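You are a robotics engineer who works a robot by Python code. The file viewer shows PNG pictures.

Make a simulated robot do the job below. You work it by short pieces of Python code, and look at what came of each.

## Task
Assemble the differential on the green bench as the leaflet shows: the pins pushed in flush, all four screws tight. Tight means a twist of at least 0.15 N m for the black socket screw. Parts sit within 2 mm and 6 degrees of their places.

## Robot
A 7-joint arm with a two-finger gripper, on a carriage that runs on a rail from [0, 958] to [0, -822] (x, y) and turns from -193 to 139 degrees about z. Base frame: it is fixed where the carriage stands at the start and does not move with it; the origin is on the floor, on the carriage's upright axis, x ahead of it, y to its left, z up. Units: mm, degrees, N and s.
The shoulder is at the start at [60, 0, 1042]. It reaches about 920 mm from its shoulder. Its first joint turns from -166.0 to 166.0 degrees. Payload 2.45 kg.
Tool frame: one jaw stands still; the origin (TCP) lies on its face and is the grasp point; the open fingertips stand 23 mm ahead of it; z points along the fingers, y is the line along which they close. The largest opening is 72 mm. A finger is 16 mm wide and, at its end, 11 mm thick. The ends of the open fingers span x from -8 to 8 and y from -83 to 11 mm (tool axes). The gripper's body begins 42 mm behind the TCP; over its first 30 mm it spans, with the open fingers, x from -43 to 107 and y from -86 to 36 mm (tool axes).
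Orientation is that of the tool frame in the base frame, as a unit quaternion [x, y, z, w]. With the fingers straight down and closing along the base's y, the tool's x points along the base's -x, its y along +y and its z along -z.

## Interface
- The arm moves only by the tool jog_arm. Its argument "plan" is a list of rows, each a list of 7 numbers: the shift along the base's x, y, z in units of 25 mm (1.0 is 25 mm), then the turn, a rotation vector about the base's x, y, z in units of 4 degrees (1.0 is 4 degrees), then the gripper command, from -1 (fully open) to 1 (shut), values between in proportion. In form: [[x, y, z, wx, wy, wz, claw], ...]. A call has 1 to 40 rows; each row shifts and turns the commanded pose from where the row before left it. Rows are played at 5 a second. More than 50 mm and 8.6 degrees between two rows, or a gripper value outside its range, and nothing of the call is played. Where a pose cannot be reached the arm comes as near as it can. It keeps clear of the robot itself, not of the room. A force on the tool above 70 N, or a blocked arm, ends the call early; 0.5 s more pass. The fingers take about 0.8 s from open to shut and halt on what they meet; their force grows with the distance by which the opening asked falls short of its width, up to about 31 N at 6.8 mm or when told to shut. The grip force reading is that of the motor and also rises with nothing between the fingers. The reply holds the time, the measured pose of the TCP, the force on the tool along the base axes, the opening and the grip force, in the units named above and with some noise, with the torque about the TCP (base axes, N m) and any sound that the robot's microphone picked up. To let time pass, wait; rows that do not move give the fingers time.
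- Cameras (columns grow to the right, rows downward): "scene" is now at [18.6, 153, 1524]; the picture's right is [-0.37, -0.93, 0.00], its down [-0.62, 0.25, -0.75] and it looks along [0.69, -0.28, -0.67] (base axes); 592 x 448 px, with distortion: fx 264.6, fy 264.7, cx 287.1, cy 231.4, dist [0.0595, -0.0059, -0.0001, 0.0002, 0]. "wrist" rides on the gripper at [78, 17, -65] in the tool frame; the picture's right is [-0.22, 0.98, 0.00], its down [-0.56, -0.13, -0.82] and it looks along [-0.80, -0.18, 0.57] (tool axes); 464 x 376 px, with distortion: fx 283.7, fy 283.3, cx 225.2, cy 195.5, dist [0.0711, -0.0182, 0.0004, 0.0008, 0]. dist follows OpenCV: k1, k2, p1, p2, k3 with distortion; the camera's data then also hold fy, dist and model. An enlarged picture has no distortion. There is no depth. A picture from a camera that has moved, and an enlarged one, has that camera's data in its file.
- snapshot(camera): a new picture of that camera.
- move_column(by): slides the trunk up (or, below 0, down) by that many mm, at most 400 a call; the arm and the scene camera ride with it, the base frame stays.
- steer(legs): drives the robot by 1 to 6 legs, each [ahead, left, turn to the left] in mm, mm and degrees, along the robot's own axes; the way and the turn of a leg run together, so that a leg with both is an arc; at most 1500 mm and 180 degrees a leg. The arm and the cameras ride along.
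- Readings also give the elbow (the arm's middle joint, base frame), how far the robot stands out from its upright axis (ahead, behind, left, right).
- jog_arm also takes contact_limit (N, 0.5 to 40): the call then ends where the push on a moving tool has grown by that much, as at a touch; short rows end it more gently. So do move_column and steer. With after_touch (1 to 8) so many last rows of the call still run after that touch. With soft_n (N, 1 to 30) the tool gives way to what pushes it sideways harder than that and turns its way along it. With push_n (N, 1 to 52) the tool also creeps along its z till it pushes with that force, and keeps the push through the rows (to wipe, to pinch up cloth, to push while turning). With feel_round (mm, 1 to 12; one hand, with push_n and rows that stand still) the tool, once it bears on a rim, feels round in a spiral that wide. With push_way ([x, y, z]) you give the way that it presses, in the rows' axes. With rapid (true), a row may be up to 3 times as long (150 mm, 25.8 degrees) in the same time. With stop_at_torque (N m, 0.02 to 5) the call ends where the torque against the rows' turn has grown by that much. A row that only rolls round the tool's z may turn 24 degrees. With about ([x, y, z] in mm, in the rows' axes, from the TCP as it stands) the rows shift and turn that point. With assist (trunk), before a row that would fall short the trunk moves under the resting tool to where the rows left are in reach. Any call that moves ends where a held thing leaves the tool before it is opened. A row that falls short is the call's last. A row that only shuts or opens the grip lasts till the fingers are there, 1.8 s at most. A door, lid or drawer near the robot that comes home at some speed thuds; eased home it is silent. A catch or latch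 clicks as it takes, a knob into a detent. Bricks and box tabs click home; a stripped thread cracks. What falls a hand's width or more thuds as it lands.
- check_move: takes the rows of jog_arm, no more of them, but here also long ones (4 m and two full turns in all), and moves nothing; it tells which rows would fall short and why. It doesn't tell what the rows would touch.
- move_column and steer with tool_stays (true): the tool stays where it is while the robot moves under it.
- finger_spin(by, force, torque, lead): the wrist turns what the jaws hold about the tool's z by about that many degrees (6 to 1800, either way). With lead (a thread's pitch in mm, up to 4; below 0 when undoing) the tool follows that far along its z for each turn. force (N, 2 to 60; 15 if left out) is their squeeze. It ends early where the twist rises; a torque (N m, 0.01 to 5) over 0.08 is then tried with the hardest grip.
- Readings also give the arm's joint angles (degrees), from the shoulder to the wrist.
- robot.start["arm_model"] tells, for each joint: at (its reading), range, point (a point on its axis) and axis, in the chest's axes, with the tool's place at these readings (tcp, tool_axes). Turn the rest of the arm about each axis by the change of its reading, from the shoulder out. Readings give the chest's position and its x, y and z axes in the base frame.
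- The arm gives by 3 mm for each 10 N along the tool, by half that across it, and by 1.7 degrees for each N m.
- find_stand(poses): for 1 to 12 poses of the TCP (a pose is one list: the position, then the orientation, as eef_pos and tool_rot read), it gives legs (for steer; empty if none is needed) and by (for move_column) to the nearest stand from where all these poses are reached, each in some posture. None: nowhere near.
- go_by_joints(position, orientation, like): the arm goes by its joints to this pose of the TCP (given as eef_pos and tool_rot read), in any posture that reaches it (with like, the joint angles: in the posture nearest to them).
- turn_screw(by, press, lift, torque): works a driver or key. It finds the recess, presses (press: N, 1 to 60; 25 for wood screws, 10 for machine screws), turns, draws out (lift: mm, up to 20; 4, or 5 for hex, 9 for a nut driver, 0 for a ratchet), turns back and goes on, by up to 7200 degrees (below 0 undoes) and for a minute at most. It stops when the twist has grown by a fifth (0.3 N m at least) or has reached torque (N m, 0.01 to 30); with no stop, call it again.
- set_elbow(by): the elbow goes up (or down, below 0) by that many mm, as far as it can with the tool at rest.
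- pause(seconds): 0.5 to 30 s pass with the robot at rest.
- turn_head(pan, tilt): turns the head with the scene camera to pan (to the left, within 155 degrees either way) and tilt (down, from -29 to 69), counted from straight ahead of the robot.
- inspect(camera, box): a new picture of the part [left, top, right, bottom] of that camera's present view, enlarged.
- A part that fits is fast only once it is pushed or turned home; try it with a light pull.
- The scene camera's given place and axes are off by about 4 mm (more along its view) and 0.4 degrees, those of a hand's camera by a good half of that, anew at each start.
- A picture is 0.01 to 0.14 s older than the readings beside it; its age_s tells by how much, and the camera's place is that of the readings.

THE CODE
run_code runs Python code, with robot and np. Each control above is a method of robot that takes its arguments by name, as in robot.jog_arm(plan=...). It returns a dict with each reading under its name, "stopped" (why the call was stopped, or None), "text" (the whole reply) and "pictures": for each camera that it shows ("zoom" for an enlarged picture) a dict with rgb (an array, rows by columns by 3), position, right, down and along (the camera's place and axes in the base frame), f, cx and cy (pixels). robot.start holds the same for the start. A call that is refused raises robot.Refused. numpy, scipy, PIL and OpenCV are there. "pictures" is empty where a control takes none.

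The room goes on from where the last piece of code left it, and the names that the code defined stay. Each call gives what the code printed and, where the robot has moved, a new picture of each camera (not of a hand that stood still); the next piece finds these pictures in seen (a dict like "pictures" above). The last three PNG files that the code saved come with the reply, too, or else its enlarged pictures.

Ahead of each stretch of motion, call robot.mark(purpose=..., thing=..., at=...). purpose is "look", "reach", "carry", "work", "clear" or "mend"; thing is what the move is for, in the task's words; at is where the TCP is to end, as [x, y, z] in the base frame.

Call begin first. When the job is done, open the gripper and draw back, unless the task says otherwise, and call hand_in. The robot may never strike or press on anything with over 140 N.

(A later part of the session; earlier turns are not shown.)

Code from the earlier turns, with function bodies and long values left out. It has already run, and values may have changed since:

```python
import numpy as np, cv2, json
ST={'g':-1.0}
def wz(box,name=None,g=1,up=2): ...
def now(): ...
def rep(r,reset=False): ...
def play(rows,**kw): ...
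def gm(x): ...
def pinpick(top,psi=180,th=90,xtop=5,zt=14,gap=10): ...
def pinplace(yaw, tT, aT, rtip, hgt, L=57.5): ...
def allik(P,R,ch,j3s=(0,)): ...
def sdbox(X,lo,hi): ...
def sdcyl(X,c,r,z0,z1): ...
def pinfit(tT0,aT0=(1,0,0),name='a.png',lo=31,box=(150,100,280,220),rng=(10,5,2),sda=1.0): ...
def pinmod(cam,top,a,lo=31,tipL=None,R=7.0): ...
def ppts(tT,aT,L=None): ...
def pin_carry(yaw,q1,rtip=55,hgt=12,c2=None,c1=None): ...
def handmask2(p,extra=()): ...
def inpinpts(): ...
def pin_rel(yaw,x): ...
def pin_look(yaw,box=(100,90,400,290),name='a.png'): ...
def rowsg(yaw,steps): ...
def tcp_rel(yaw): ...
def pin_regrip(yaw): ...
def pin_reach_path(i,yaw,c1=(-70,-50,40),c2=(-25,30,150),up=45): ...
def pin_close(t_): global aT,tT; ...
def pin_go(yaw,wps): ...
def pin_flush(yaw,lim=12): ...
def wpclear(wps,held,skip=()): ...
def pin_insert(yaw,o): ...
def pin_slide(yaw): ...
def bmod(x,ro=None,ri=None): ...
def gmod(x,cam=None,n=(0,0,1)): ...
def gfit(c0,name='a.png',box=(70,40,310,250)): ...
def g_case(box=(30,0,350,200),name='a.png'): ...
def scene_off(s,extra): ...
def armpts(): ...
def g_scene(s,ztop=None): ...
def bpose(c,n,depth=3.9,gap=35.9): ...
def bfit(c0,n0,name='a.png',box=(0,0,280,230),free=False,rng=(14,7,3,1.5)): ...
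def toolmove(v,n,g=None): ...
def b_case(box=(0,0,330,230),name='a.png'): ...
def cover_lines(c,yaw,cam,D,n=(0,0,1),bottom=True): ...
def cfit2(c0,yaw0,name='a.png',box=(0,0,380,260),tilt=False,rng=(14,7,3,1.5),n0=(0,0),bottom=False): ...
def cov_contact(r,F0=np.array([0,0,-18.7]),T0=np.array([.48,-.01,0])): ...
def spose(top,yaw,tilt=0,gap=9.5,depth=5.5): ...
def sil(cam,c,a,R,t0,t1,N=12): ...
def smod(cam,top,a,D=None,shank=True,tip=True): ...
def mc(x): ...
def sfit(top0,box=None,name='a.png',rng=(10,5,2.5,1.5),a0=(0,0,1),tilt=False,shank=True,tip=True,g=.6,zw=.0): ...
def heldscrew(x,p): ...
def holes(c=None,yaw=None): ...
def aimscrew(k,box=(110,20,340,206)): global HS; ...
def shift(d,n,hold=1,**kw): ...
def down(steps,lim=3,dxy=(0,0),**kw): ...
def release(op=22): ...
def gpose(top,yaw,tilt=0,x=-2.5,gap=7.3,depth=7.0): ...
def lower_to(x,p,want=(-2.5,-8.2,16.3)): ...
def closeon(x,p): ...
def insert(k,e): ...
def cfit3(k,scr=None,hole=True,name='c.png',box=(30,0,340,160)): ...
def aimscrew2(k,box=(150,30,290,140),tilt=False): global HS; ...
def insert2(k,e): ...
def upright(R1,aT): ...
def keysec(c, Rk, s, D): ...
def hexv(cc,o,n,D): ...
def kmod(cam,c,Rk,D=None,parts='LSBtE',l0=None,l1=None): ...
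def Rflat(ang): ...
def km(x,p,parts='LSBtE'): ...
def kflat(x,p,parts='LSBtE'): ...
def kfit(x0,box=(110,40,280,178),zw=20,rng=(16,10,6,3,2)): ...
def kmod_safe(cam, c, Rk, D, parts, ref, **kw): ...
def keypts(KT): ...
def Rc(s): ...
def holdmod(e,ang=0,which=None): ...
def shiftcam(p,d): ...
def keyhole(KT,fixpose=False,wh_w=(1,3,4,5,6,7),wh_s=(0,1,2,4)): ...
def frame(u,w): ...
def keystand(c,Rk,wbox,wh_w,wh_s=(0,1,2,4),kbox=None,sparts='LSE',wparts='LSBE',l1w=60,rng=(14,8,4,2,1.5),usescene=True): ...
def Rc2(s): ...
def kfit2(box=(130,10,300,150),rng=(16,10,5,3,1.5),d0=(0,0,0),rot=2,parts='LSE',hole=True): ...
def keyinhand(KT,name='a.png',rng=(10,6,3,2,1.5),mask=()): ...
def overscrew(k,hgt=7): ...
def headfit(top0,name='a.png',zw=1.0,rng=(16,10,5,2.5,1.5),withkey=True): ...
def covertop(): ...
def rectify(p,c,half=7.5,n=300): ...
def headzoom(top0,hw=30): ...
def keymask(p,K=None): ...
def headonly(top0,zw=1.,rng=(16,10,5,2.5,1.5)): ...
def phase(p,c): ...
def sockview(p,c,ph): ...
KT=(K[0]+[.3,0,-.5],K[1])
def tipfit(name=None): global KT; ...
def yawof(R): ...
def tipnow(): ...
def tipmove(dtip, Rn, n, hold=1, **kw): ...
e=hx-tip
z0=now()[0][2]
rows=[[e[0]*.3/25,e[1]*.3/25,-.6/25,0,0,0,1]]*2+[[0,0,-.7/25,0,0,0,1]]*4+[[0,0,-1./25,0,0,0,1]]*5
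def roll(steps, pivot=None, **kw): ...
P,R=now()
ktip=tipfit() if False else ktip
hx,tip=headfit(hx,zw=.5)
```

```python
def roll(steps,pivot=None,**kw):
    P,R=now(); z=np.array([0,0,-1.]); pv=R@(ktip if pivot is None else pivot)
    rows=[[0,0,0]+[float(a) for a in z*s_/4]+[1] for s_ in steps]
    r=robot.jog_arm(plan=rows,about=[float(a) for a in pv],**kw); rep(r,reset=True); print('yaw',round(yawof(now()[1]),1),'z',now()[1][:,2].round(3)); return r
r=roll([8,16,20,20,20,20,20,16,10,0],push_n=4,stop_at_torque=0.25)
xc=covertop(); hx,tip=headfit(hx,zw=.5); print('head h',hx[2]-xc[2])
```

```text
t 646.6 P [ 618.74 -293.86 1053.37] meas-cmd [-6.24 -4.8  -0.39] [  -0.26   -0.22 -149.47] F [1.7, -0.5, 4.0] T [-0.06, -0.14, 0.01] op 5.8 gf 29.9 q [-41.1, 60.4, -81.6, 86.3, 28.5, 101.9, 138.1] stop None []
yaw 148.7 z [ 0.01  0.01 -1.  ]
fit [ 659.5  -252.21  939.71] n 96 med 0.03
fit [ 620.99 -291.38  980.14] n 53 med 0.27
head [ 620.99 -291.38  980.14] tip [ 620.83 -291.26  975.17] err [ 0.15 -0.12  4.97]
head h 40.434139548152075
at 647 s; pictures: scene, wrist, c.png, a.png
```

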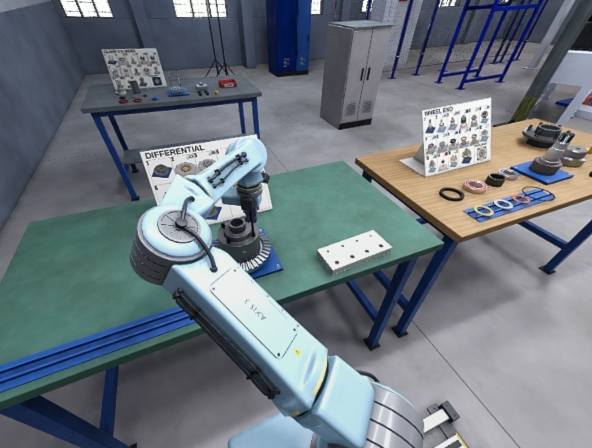

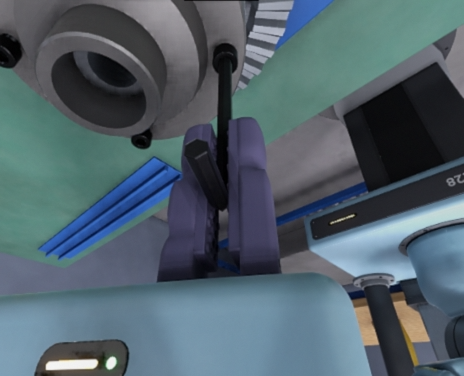

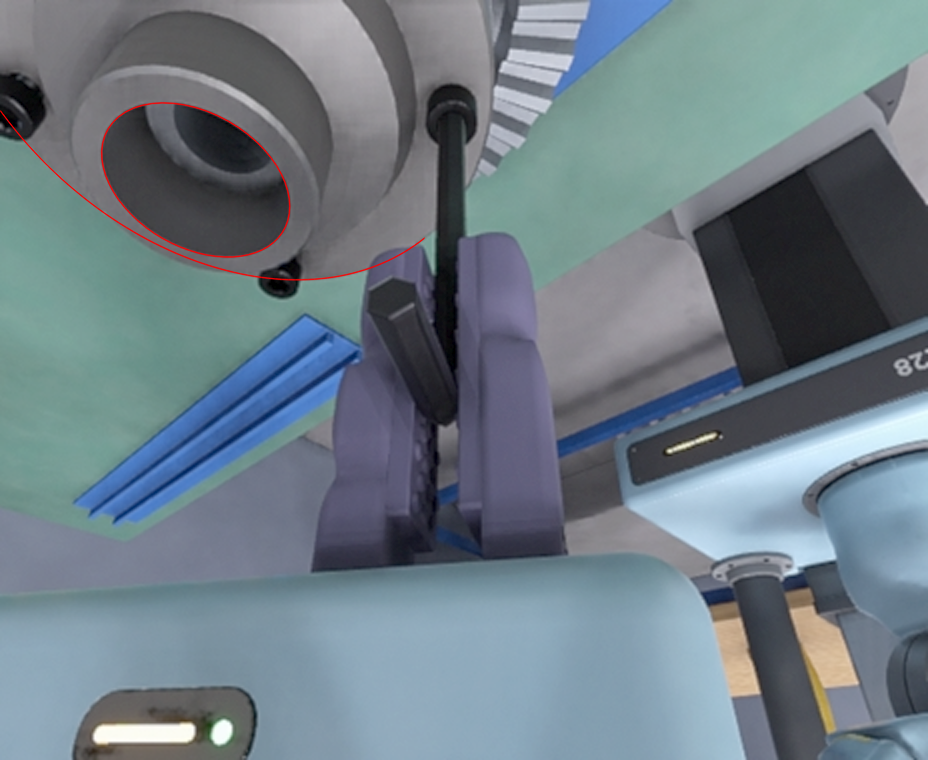

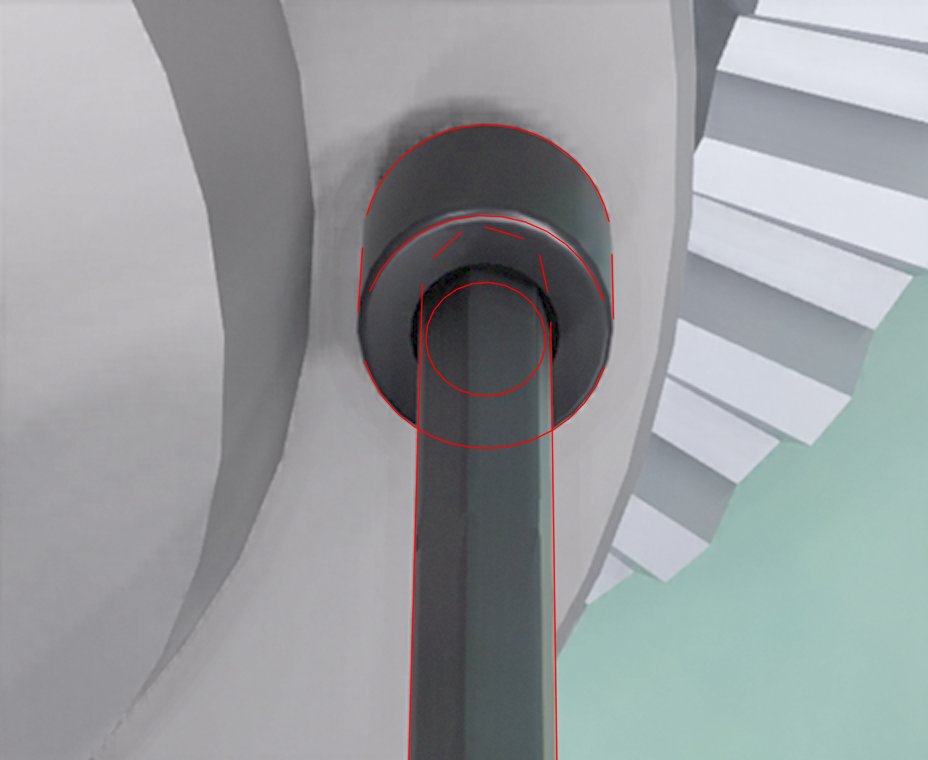

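```python
def ramp(total,mx=24.):
    sg=np.sign(total); T=abs(total); ends=[8,16] if T>70 else []
    n=int(np.ceil((T-2*sum(ends))/(mx if ends else 8.))); return [sg*a for a in ends+[(T-2*sum(ends))/n]*n+ends[::-1]]
def liftback(deg,lift=9.0,dxy=(0,0)):
    P,R=now(); pv=R@ktip; z=np.array([0,0,-1.])
    rows=[[0,0,lift*f/25,0,0,0,1] for f in(.25,.45,.3)]+[[0,0,0]+[float(a) for a in z*s_/4]+[1] for s_ in ramp(-deg,23.5)]+[[0,0,0,0,0,0,1]]
    r=robot.jog_arm(plan=rows,about=[float(a) for a in pv]); rep(r,reset=True); print('yaw',round(yawof(now()[1]),1),'z',now()[1][:,2].round(3)); return r
y_end=yawof(now()[1])
liftback(361.5)
ktip=tipfit('b.png')
hx,tip=headfit(hx,zw=.5)
```

```text
t 651.1 P [ 619.04 -294.18 1060.12] meas-cmd [ 0.3  -0.32  6.76] [ 0.15 -0.01  1.54] F [0.1, -0.3, -0.3] T [0.03, 0.01, 0.04] op 5.8 gf 30.5 q [9.0, 34.4, 16.3, 85.7, -30.0, 71.7, -160.6] stop None []
yaw 150.3 z [ 0.01  0.01 -1.  ]
tip in tool [ 0.51 -2.84 78.21]
fit [ 621.76 -291.02  980.22] n 55 med 0.28
head [ 621.76 -291.02  980.22] tip [ 621.34 -291.38  981.95] err [ 0.42  0.37 -1.73]
at 651 s; pictures: scene, wrist, b.png, a.png
```

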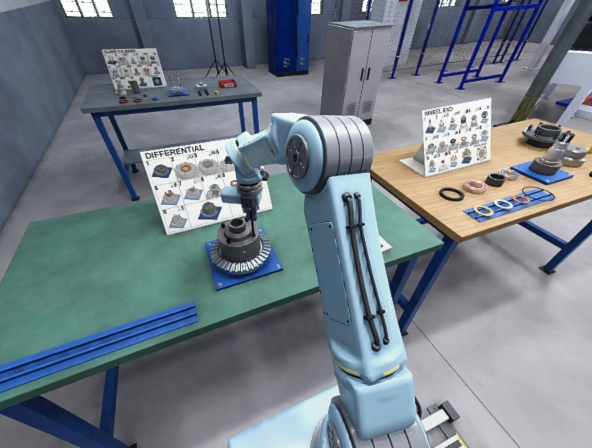

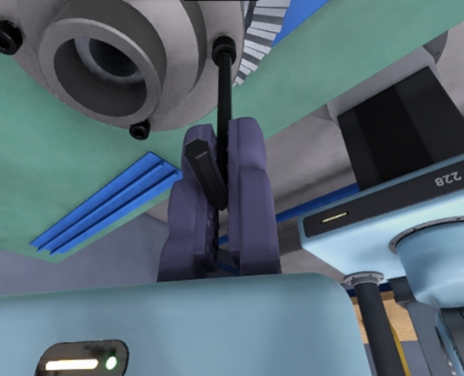

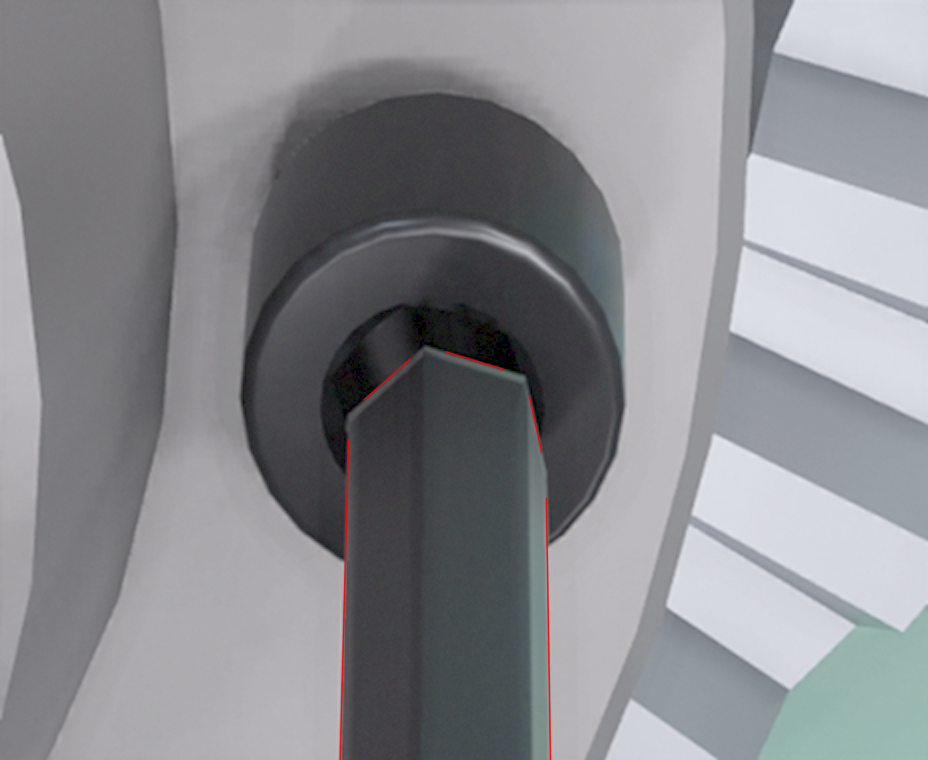

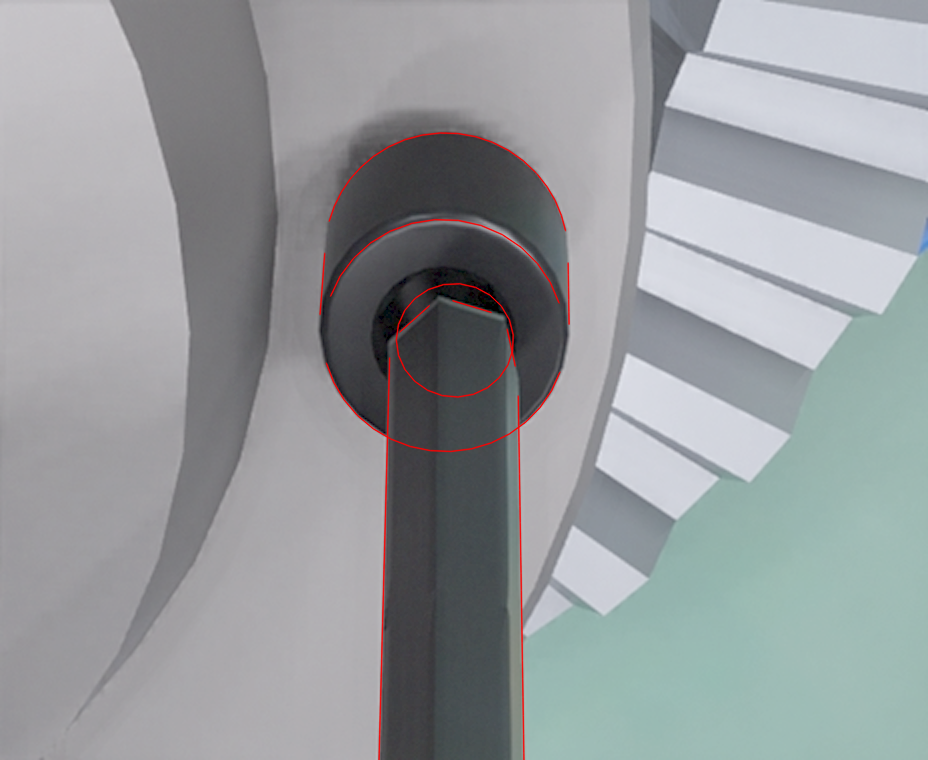

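```python
def setin(hx,tip,gain=.6):
    e=hx-tip; z0=now()[0][2]; h0=max(0.5,-e[2]); pre=max(0,h0-2.0)
    rows=([[0,0,-pre/25,0,0,0,1]] if pre>.3 else [])
    if rows: rows[0][0]=e[0]*gain*.5/25; rows[0][1]=e[1]*gain*.5/25; gain*=.5
    rows+=[[e[0]*gain/25,e[1]*gain/25,-.9/25,0,0,0,1]]+[[0,0,-1./25,0,0,0,1]]*3+[[0,0,-1.3/25,0,0,0,1]]*4
    play(rows,contact_limit=4); print('went',round(z0-now()[0][2],1))
    hx,tip=headfit(hx,zw=.5); return hx,tip,hx[2]-tip[2]
def stroke(deg=360,tq=.25,mx=21.):
    return roll(ramp(deg,mx)+[0],push_n=4,stop_at_torque=tq)
hx,tip,dep=setin(hx,tip)
if dep>3.3:
    r=stroke(); xc=covertop(); hx,tip=headfit(hx-[0,0,1.2],zw=.5); print('head h',hx[2]-xc[2])
```

```text
t 653.4 P [ 618.45 -293.2  1052.91] meas-cmd [-0.85  0.77  1.88] [-0.15 -0.07 -0.29] F [0.4, -0.3, 0.1] T [-0.04, -0.08, -0.02] op 5.8 gf 30.8 q [8.9, 34.8, 16.2, 86.3, -29.8, 70.4, -159.7] stop stopped in row 8: the force on the tool changed by as much as was asked; the commanded pose now lies on the row's line, as far along as the tool got []
went 7.2
fit [ 620.87 -290.65  979.76] n 52 med 0.25
head [ 620.87 -290.65  979.76] tip [ 620.85 -290.61  974.73] err [ 0.02 -0.04  5.04]
t 659.1 P [ 619.17 -294.04 1051.51] meas-cmd [ 0.72 -0.85 -1.4 ] [ 0.25  0.19 -0.2 ] F [1.0, -0.9, 4.1] T [0.04, -0.03, -0.01] op 5.8 gf 30.3 q [-39.8, 56.1, -75.2, 86.2, 26.2, 95.9, 142.5] stop None []
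yaw 149.8 z [ 0.    0.01 -1.  ]
fit [ 659.92 -252.07  939.02] n 95 med 0.02
fit [ 621.41 -291.23  978.29] n 51 med 0.07
head [ 621.41 -291.23  978.29] tip [ 621.31 -291.12  973.33] err [ 0.09 -0.1   4.96]
head h 39.27215241392253
at 659 s; pictures: scene, wrist, c.png, a.png
```

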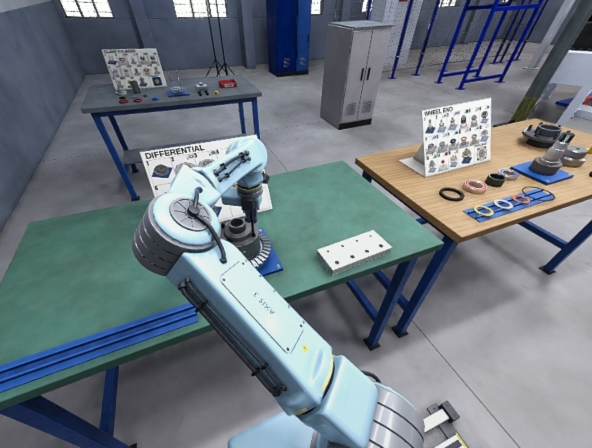

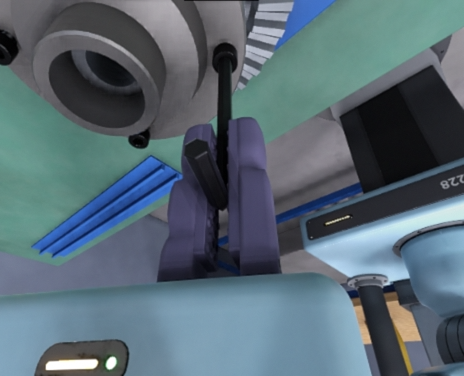

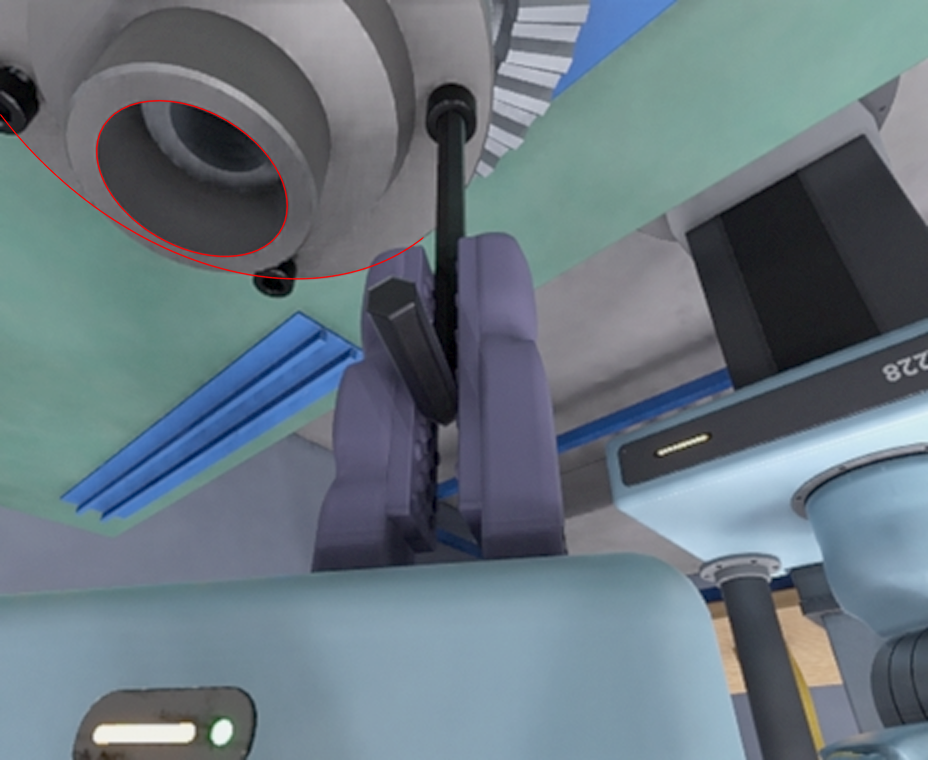

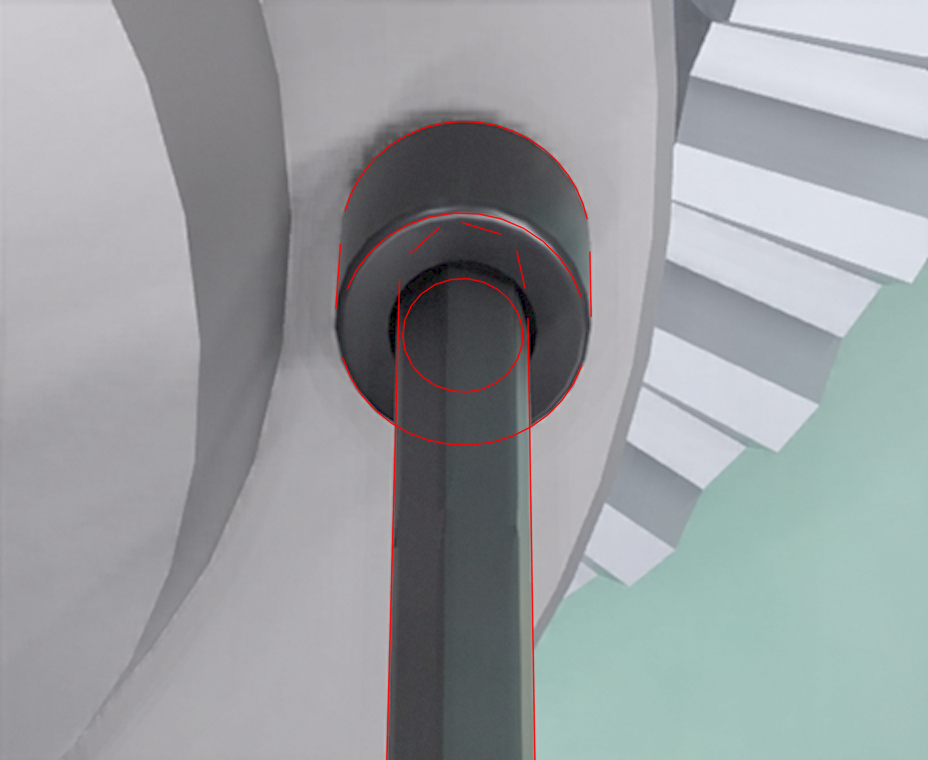

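```python
def aimin(hx):
    global ktip
    ktip=tipfit(); hx,tip=headfit(hx,zw=.5); e=hx-tip
    for i in range(2):
        if np.linalg.norm(e[:2])<=1.1: break
        shift([e[0]*.6,e[1]*.6,min(0,e[2]+2.0)*.6],2); hx,tip=headfit(hx,zw=.5); e=hx-tip
    if np.linalg.norm(e[:2])>1.3: return hx,tip,-9
    return setin(hx,tip)
def headh(hx):
    xc=covertop(); hx,tip=headfit(hx,zw=.5); print('head h',round(hx[2]-xc[2],2),'tip h',round(tip[2]-xc[2],2)); return hx,tip,hx[2]-xc[2]
def cycle(hx,deg=360,back=361.):
    liftback(back,10.); hx,tip,dep=aimin(hx)
    if dep<3.3: print('NOT IN'); return hx,None
    r=stroke(deg); hx,tip,hh_=headh(hx-[0,0,1.25*deg/360]); return hx,(None if r['stopped'] else hh_)
hx,hh_=cycle(hx)
if hh_ and hh_>37.6: hx,hh_=cycle(hx)
```

```text
t 663.9 P [ 617.32 -293.49 1060.14] meas-cmd [-1.85  0.56  8.63] [-0.11 -0.1   1.38] F [1.1, 0.5, -0.4] T [-0.01, 0.0, 0.0] op 5.8 gf 30.3 q [11.9, 34.8, 21.1, 86.0, -33.1, 72.1, -159.2] stop None []
yaw 151.2 z [ 0.01  0.01 -1.  ]
tip in tool [ 0.75 -2.86 78.2 ]
fit [ 621.17 -291.53  978.99] n 55 med 0.24
head [ 621.17 -291.53  978.99] tip [ 619.75 -290.76  981.97] err [ 1.42 -0.77 -2.97]
t 664.6 P [ 617.89 -293.94 1060.7 ] meas-cmd [-0.35  0.01  1.43] [ 0.03 -0.03 -0.07] F [-1.5, 0.4, -0.2] T [-0.02, -0.03, 0.02] op 5.8 gf 30.4 q [11.9, 35.0, 21.0, 85.8, -33.2, 72.2, -159.2] stop None []
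fit [ 620.78 -291.94  979.57] n 55 med 0.24
head [ 620.78 -291.94  979.57] tip [ 620.36 -291.18  982.53] err [ 0.42 -0.76 -2.96]
t 666.1 P [ 618.46 -295.56 1056.52] meas-cmd [ 0.09 -1.15  6.81] [ 0.02 -0.08 -0.09] F [0.1, -0.6, 0.2] T [-0.02, 0.01, 0.0] op 5.8 gf 30.8 q [12.1, 35.1, 21.0, 86.0, -33.1, 71.7, -159.2] stop stopped in row 5: the force on the tool changed by as much as was asked; the commanded pose now lies on the row's line, as far along as the tool got []
went 4.2
fit [ 621.3  -291.03  978.47] n 55 med 0.25
head [ 621.3  -291.03  978.47] tip [ 621.01 -292.8   978.36] err [0.3  1.77 0.11]
NOT IN
at 666 s; pictures: scene, wrist, a.png
```

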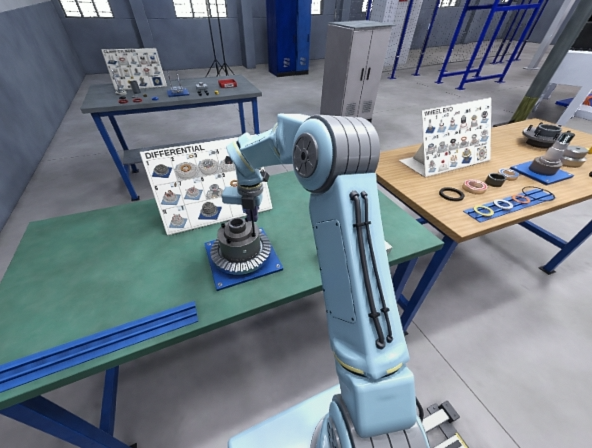

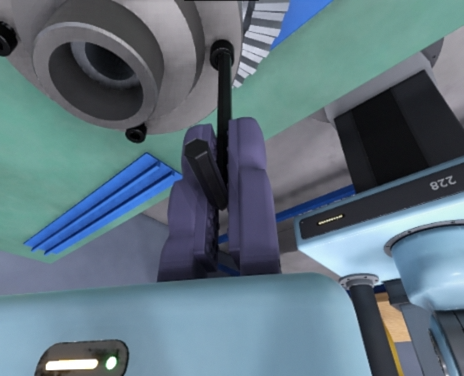

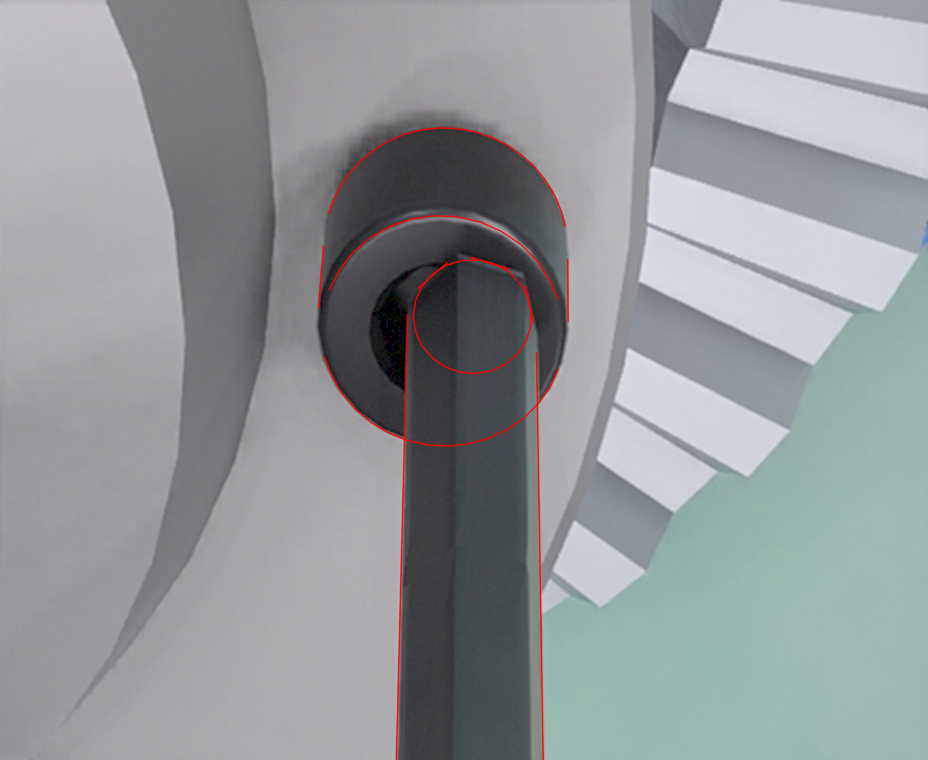

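```python
def slidein(hx,tip,k=1.15):
    e=hx-tip; d=e[:2]*k; n=max(3,int(np.ceil(np.linalg.norm(d)/.5))); z0=now()[0][2]
    rows=[[0,0,0,0,0,0,1]]+[[d[0]/n/25,d[1]/n/25,0,0,0,0,1]]*n+[[0,0,0,0,0,0,1]]*3
    play(rows,push_n=3); print('went',round(z0-now()[0][2],1))
    hx,tip=headfit(hx,zw=.5); return hx,tip,hx[2]-tip[2]
hx,tip=headfit(hx,zw=.5)
hx,tip,dep=slidein(hx,tip)
```

```text
fit [ 621.28 -291.    978.4 ] n 54 med 0.26
head [ 621.28 -291.    978.4 ] tip [ 621.01 -292.8   978.36] err [0.27 1.8  0.04]
t 668.1 P [ 619.06 -293.8  1054.25] meas-cmd [ 0.3  -0.31 -2.27] [-0.1   0.07  0.07] F [0.1, -0.2, -1.0] T [0.01, -0.01, -0.03] op 5.8 gf 30.0 q [11.9, 35.4, 21.0, 86.1, -33.1, 71.4, -158.8] stop None ['mean force: [-0.3, -0.14, -0.05]']
went 2.3
fit [ 621.42 -291.36  978.78] n 54 med 0.24
head [ 621.42 -291.36  978.78] tip [ 621.51 -291.18  976.08] err [-0.1  -0.18  2.7 ]
at 668 s; pictures: scene, wrist, a.png
```

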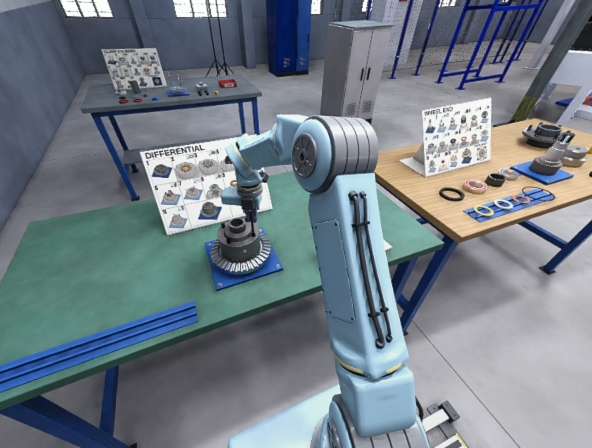

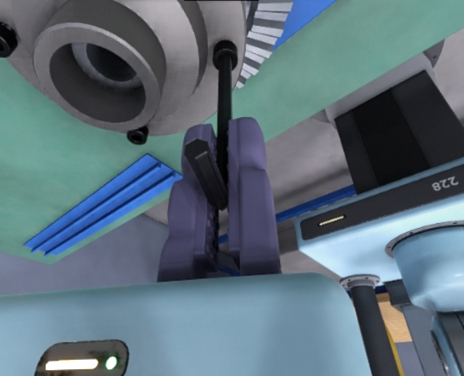

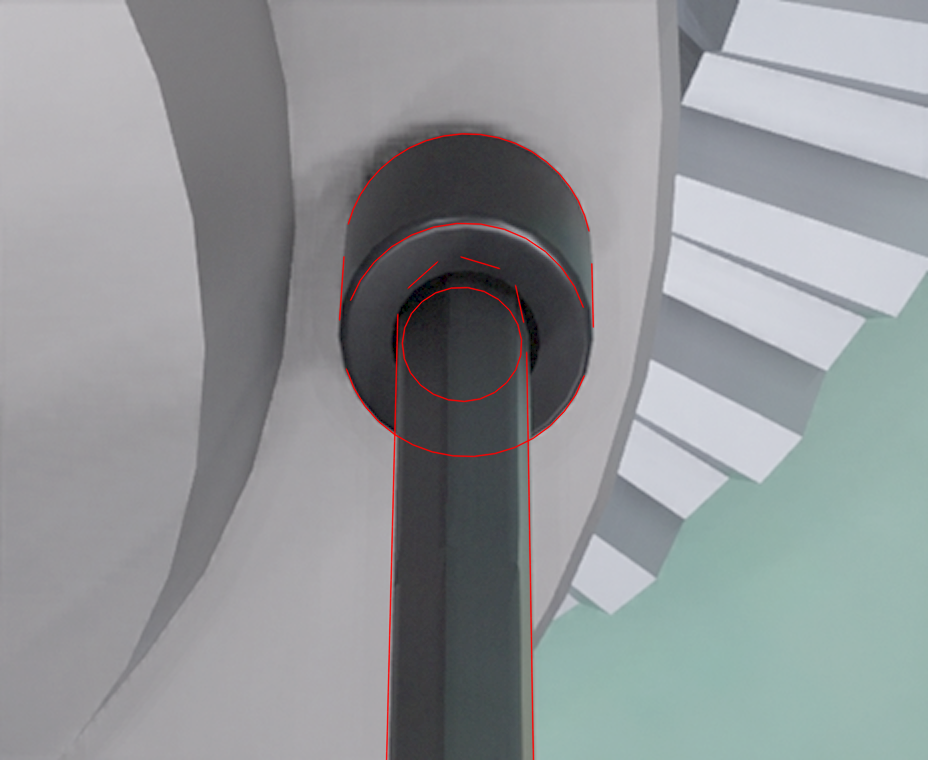

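```python
def aimin(hx):
    global ktip
    ktip=tipfit(); hx,tip=headfit(hx,zw=.5); e=hx-tip
    if np.linalg.norm(e[:2])>3.5: return hx,tip,-9
    hx,tip,dep=setin(hx,tip,gain=.55)
    for i in range(3):
        e=hx-tip
        if dep>1.5 or np.linalg.norm(e[:2])>3.5: break
        hx,tip,dep=slidein(hx,tip)
    return hx,tip,dep
def stroke(deg=360,tq=.25,mx=21.,dep=5):
    return roll(([0,0] if dep<3.5 else [])+ramp(deg,mx)+[0],push_n=4,stop_at_torque=tq)
def cycle(hx,deg=360,back=361.):
    liftback(back,9.5); hx,tip,dep=aimin(hx)
    if dep<1.5: print('NOT IN'); return hx,None
    r=stroke(deg,dep=dep); hx,tip,hh_=headh(hx-[0,0,1.25*deg/360]); return hx,(None if r['stopped'] else hh_)
r=stroke(360,dep=dep); hx,tip,hh_=headh(hx-[0,0,1.25])
if not r['stopped'] and hh_>37.7: hx,hh_=cycle(hx)
```

```text
t 674.1 P [ 619.04 -292.68 1050.76] meas-cmd [-0.02  1.12 -3.49] [-0.32  0.04 -0.04] F [-0.8, -1.3, 2.6] T [-0.11, 0.08, 0.02] op 5.8 gf 30.4 q [-39.1, 53.5, -71.0, 86.3, 24.1, 91.9, 145.2] stop None []
yaw 151.1 z [ 0.01  0.   -1.  ]
fit [ 659.83 -251.49  939.32] n 97 med 0.02
fit [ 621.37 -290.68  977.41] n 53 med 0.26
head [ 621.37 -290.68  977.41] tip [ 621.44 -290.5   972.57] err [-0.07 -0.18  4.84]
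head h 38.09 tip h 33.25
t 678.8 P [ 618.97 -292.67 1058.95] meas-cmd [-0.07  0.01  8.19] [0.14 0.08 1.26] F [-0.7, 0.0, -0.2] T [0.01, 0.0, 0.01] op 5.8 gf 30.7 q [14.1, 35.7, 25.0, 85.6, -36.3, 73.1, -158.4] stop None []
yaw 152.3 z [ 0.  0. -1.]
tip in tool [ 0.89 -2.84 78.2 ]
fit [ 621.44 -291.29  977.85] n 54 med 0.25
head [ 621.44 -291.29  977.85] tip [ 621.32 -290.33  980.77] err [ 0.12 -0.96 -2.92]
t 680.7 P [ 619.98 -293.71 1055.41] meas-cmd [ 0.94 -0.51  6.47] [-0.08 -0.02 -0.15] F [-0.5, 1.2, 0.3] T [-0.02, 0.02, 0.03] op 5.8 gf 31.0 q [14.1, 36.1, 24.8, 85.5, -36.3, 72.7, -158.2] stop stopped in row 7: the force on the tool changed by as much as was asked; the commanded pose now lies on the row's line, as far along as the tool got []
went 3.5
fit [ 621.13 -291.23  977.42] n 55 med 0.23
head [ 621.13 -291.23  977.42] tip [ 622.37 -291.49  977.22] err [-1.24  0.25  0.2 ]
t 682.5 P [ 618.72 -292.86 1053.67] meas-cmd [ 0.16  0.57 -1.74] [-0.06  0.07 -0.01] F [0.0, -0.2, 0.0] T [-0.04, -0.02, -0.03] op 5.8 gf 30.1 q [14.1, 36.0, 24.8, 86.0, -36.3, 72.3, -157.9] stop None ['mean force: [0.07, -0.64, 1.58]']
went 1.7
fit [ 620.95 -290.83  977.48] n 55 med 0.25
head [ 620.95 -290.83  977.48] tip [ 621.01 -290.7   975.48] err [-0.06 -0.13  2.  ]
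t 688.0 P [ 622.34 -294.23 1049.75] meas-cmd [ 3.62 -1.38 -3.92] [ 0.03 -0.07 55.91] F [0.3, 0.1, 0.7] T [-0.02, -0.02, -0.02] op 6.4 gf 31.0 q [-31.0, 43.9, -50.8, 85.3, 12.8, 80.2, 103.5] stop stopped in row 19: the torque grew by the amount asked; the commanded pose is now the measured one []
yaw -151.9 z [ 0.  0. -1.]
fit [ 659.54 -252.18  940.18] n 61 med 0.27
fit [ 620.92 -291.12  976.3 ] n 48 med 0.23
head [ 620.92 -291.12  976.3 ] tip [ 621.9  -291.06  971.57] err [-0.98 -0.06  4.73]
head h 36.12 tip h 31.39
at 688 s; pictures: scene, wrist, c.png, a.png
```

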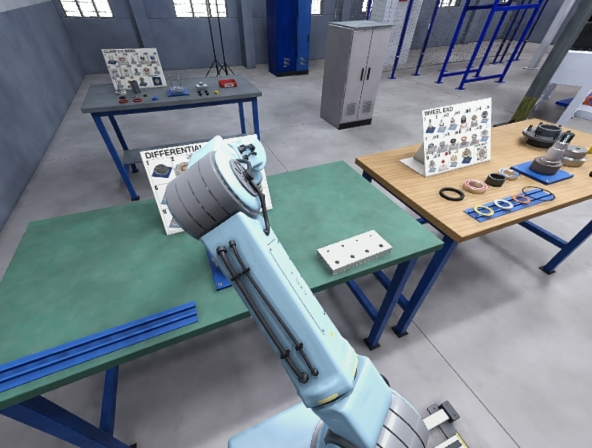

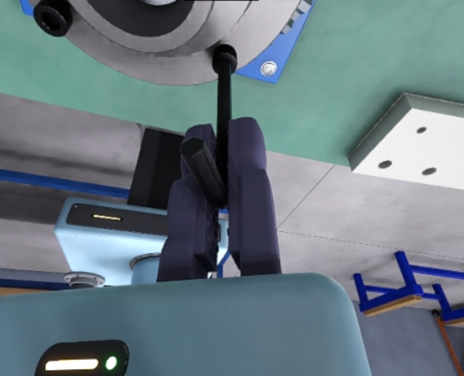

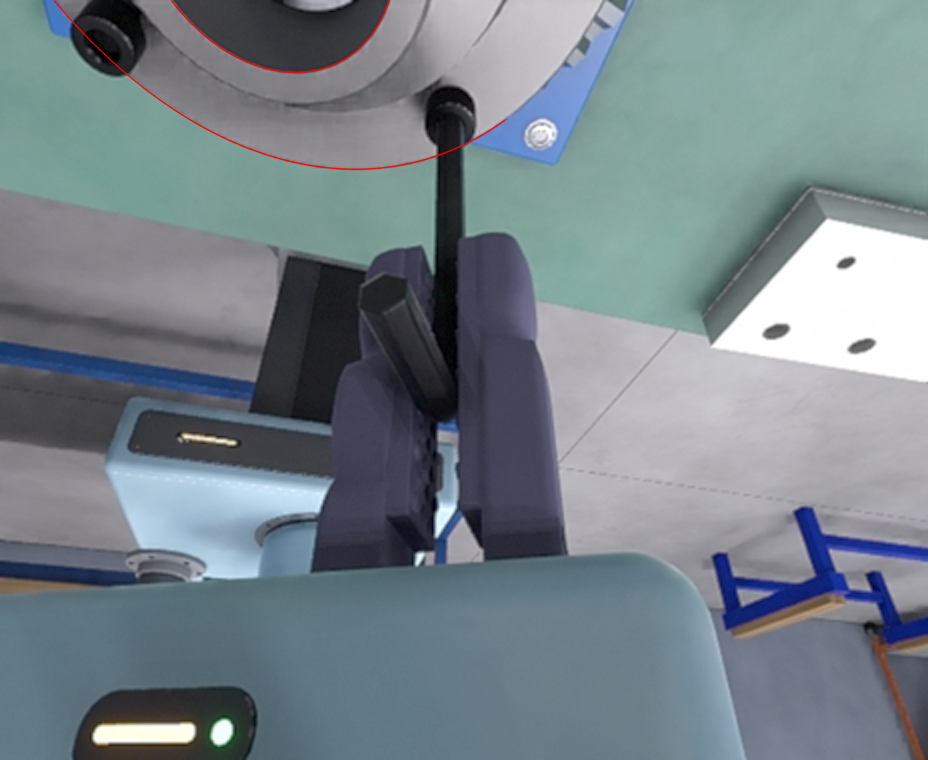

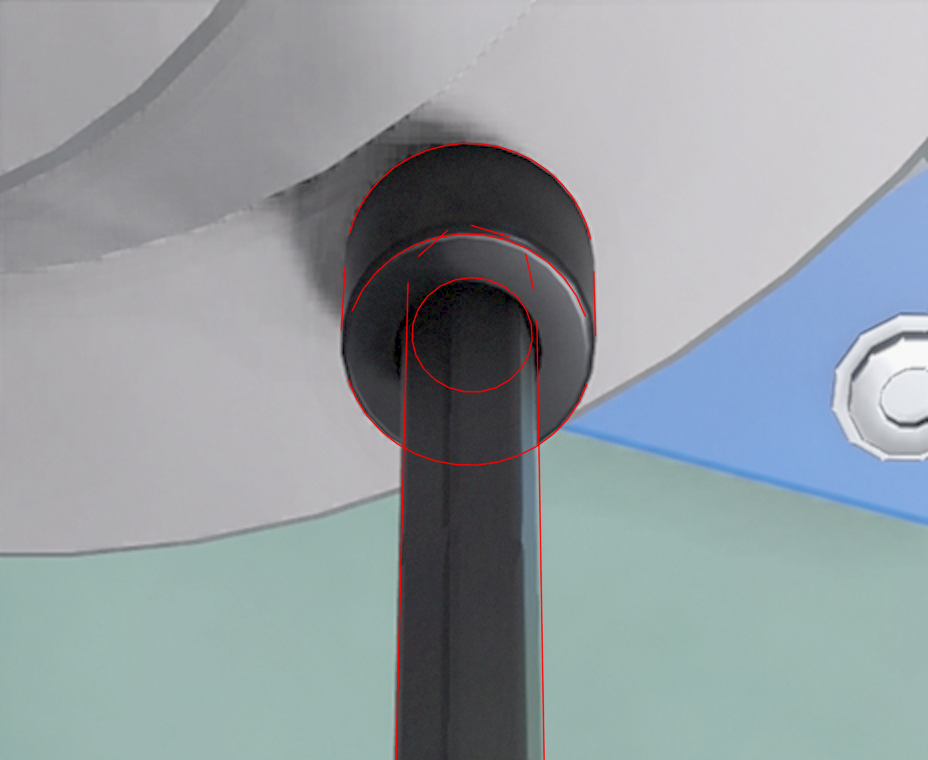

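```python
print(ST['r']['text'])
ktip=ktip+np.array([-.9,-.3,0])
y0=yawof(now()[1])
r=roll([1,1,.7,.7,0,0,0]); print(r['torque'],r['opening'])
```

```text
time: 688.0
eef_pos: [622.6, -293.8, 1051.0]
tool_rot: [0.97, 0.243, 0.001, -0.001]
ft_force: [0.3, 0.1, 0.7]
torque: [-0.02, -0.02, -0.02]
opening: 6.4
grasp_force: 31.0
joint angles: [-31.0, 43.9, -50.8, 85.3, 12.8, 80.2, 103.5]
elbow: [331.2, -179.0, 1327.8]
joints allow a turn about the tool's z of: [140.0, -330.0]
trunk travel left (down, up): [-533.0, 57.0]
robot x, y, heading: [0.9, -309.3, -0.0]
stands out: [728.0, 228.0, 1477.0, 723.0]
chest position: [0.4, -309.2, 1049.6]
chest axes: [[1.0, 0.0008, -0.0001], [-0.0008, 1.0, -0.0002], [0.0001, 0.0002, 1.0]]
head pan, tilt: [-21.9, 41.7]
stopped in row 19: the torque grew by the amount asked; the commanded pose is now the measured one
t 689.4 P [ 622.43 -294.14 1050.31] meas-cmd [0.1  0.09 0.56] [ 0.13 -0.19 -3.05] F [3.9, 1.6, -0.4] T [0.06, -0.06, 0.2] op 6.4 gf 30.1 q [-31.5, 44.1, -51.7, 85.6, 13.6, 80.3, 105.9] stop None ['mean force: [3.39, 1.98, -0.08]']
yaw -154.9 z [ 0.01  0.01 -1.  ]
[0.06, -0.06, 0.2] 6.4
at 689 s; pictures: scene, wrist
```

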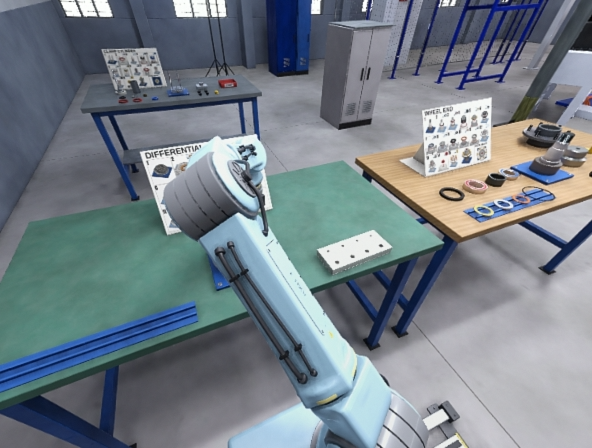

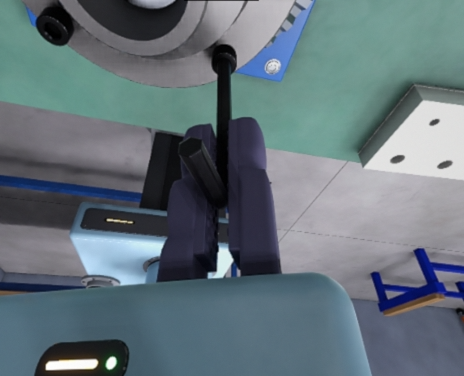

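```python
r=roll([.6,.6,0,0]); print(r['torque'],r['opening'])
p=wz([150,30,300,215],'a.png',g=.55)
```

```text
t 690.3 P [ 622.36 -294.   1050.29] meas-cmd [-0.07  0.13 -0.02] [-0.31  0.21 -1.  ] F [-0.2, 0.5, -0.8] T [-0.1, 0.01, 0.24] op 6.4 gf 30.1 q [-31.6, 44.4, -52.0, 85.3, 13.4, 80.8, 106.7] stop None ['mean force: [0.53, 0.68, -0.15]']
yaw -155.9 z [ 0. -0. -1.]
[-0.1, 0.01, 0.24] 6.4
at 690 s; pictures: scene, wrist, a.png
```

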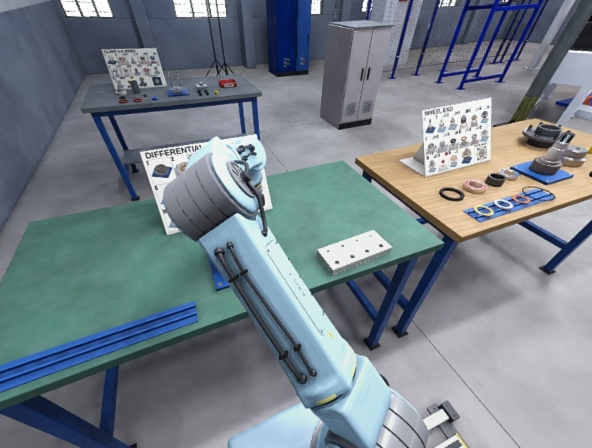

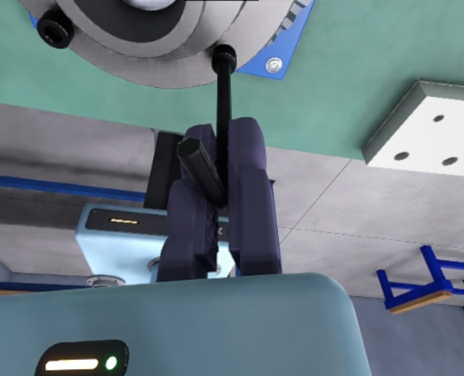

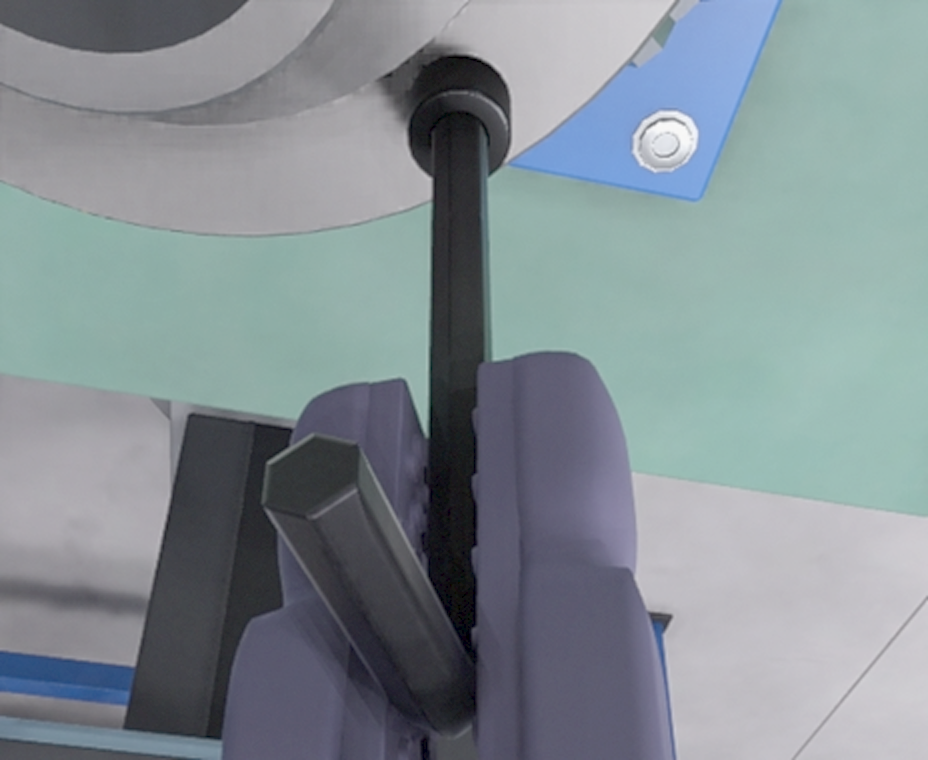

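```python
P,R=now(); robot.mark(purpose='clear',thing='screw',at=[float(a) for a in P+[0,0,9]])
pv=R@ktip
rows=[[0,0,0,0,0,s_/4,1] for s_ in(2.5,2.5)]+[[0,0,s_/25,0,0,0,1] for s_ in(1.5,3,3,1.5,0)]
r=robot.jog_arm(plan=rows,about=[float(a) for a in pv]); rep(r,reset=True)
K=keyinhand(KT,name='b.png')
```

```text
t 691.9 P [ 622.95 -293.58 1058.51] meas-cmd [0.59 0.42 8.22] [0.18 0.32 4.37] F [-1.1, 0.3, -0.3] T [0.01, 0.02, 0.0] op 6.4 gf 30.6 q [-30.8, 43.6, -50.7, 84.1, 11.4, 81.9, 103.2] stop None []
fit [-0.26 -0.01  1.42  0.13 -0.15 -1.66] n 124 med 0.24
corner [ -2.58  -3.31 -10.33] tip [ 0.41 -3.15 79.62] u [0.03 0.   1.  ] w [ 1.   -0.03 -0.03]
at 692 s; pictures: scene, wrist, b.png
```

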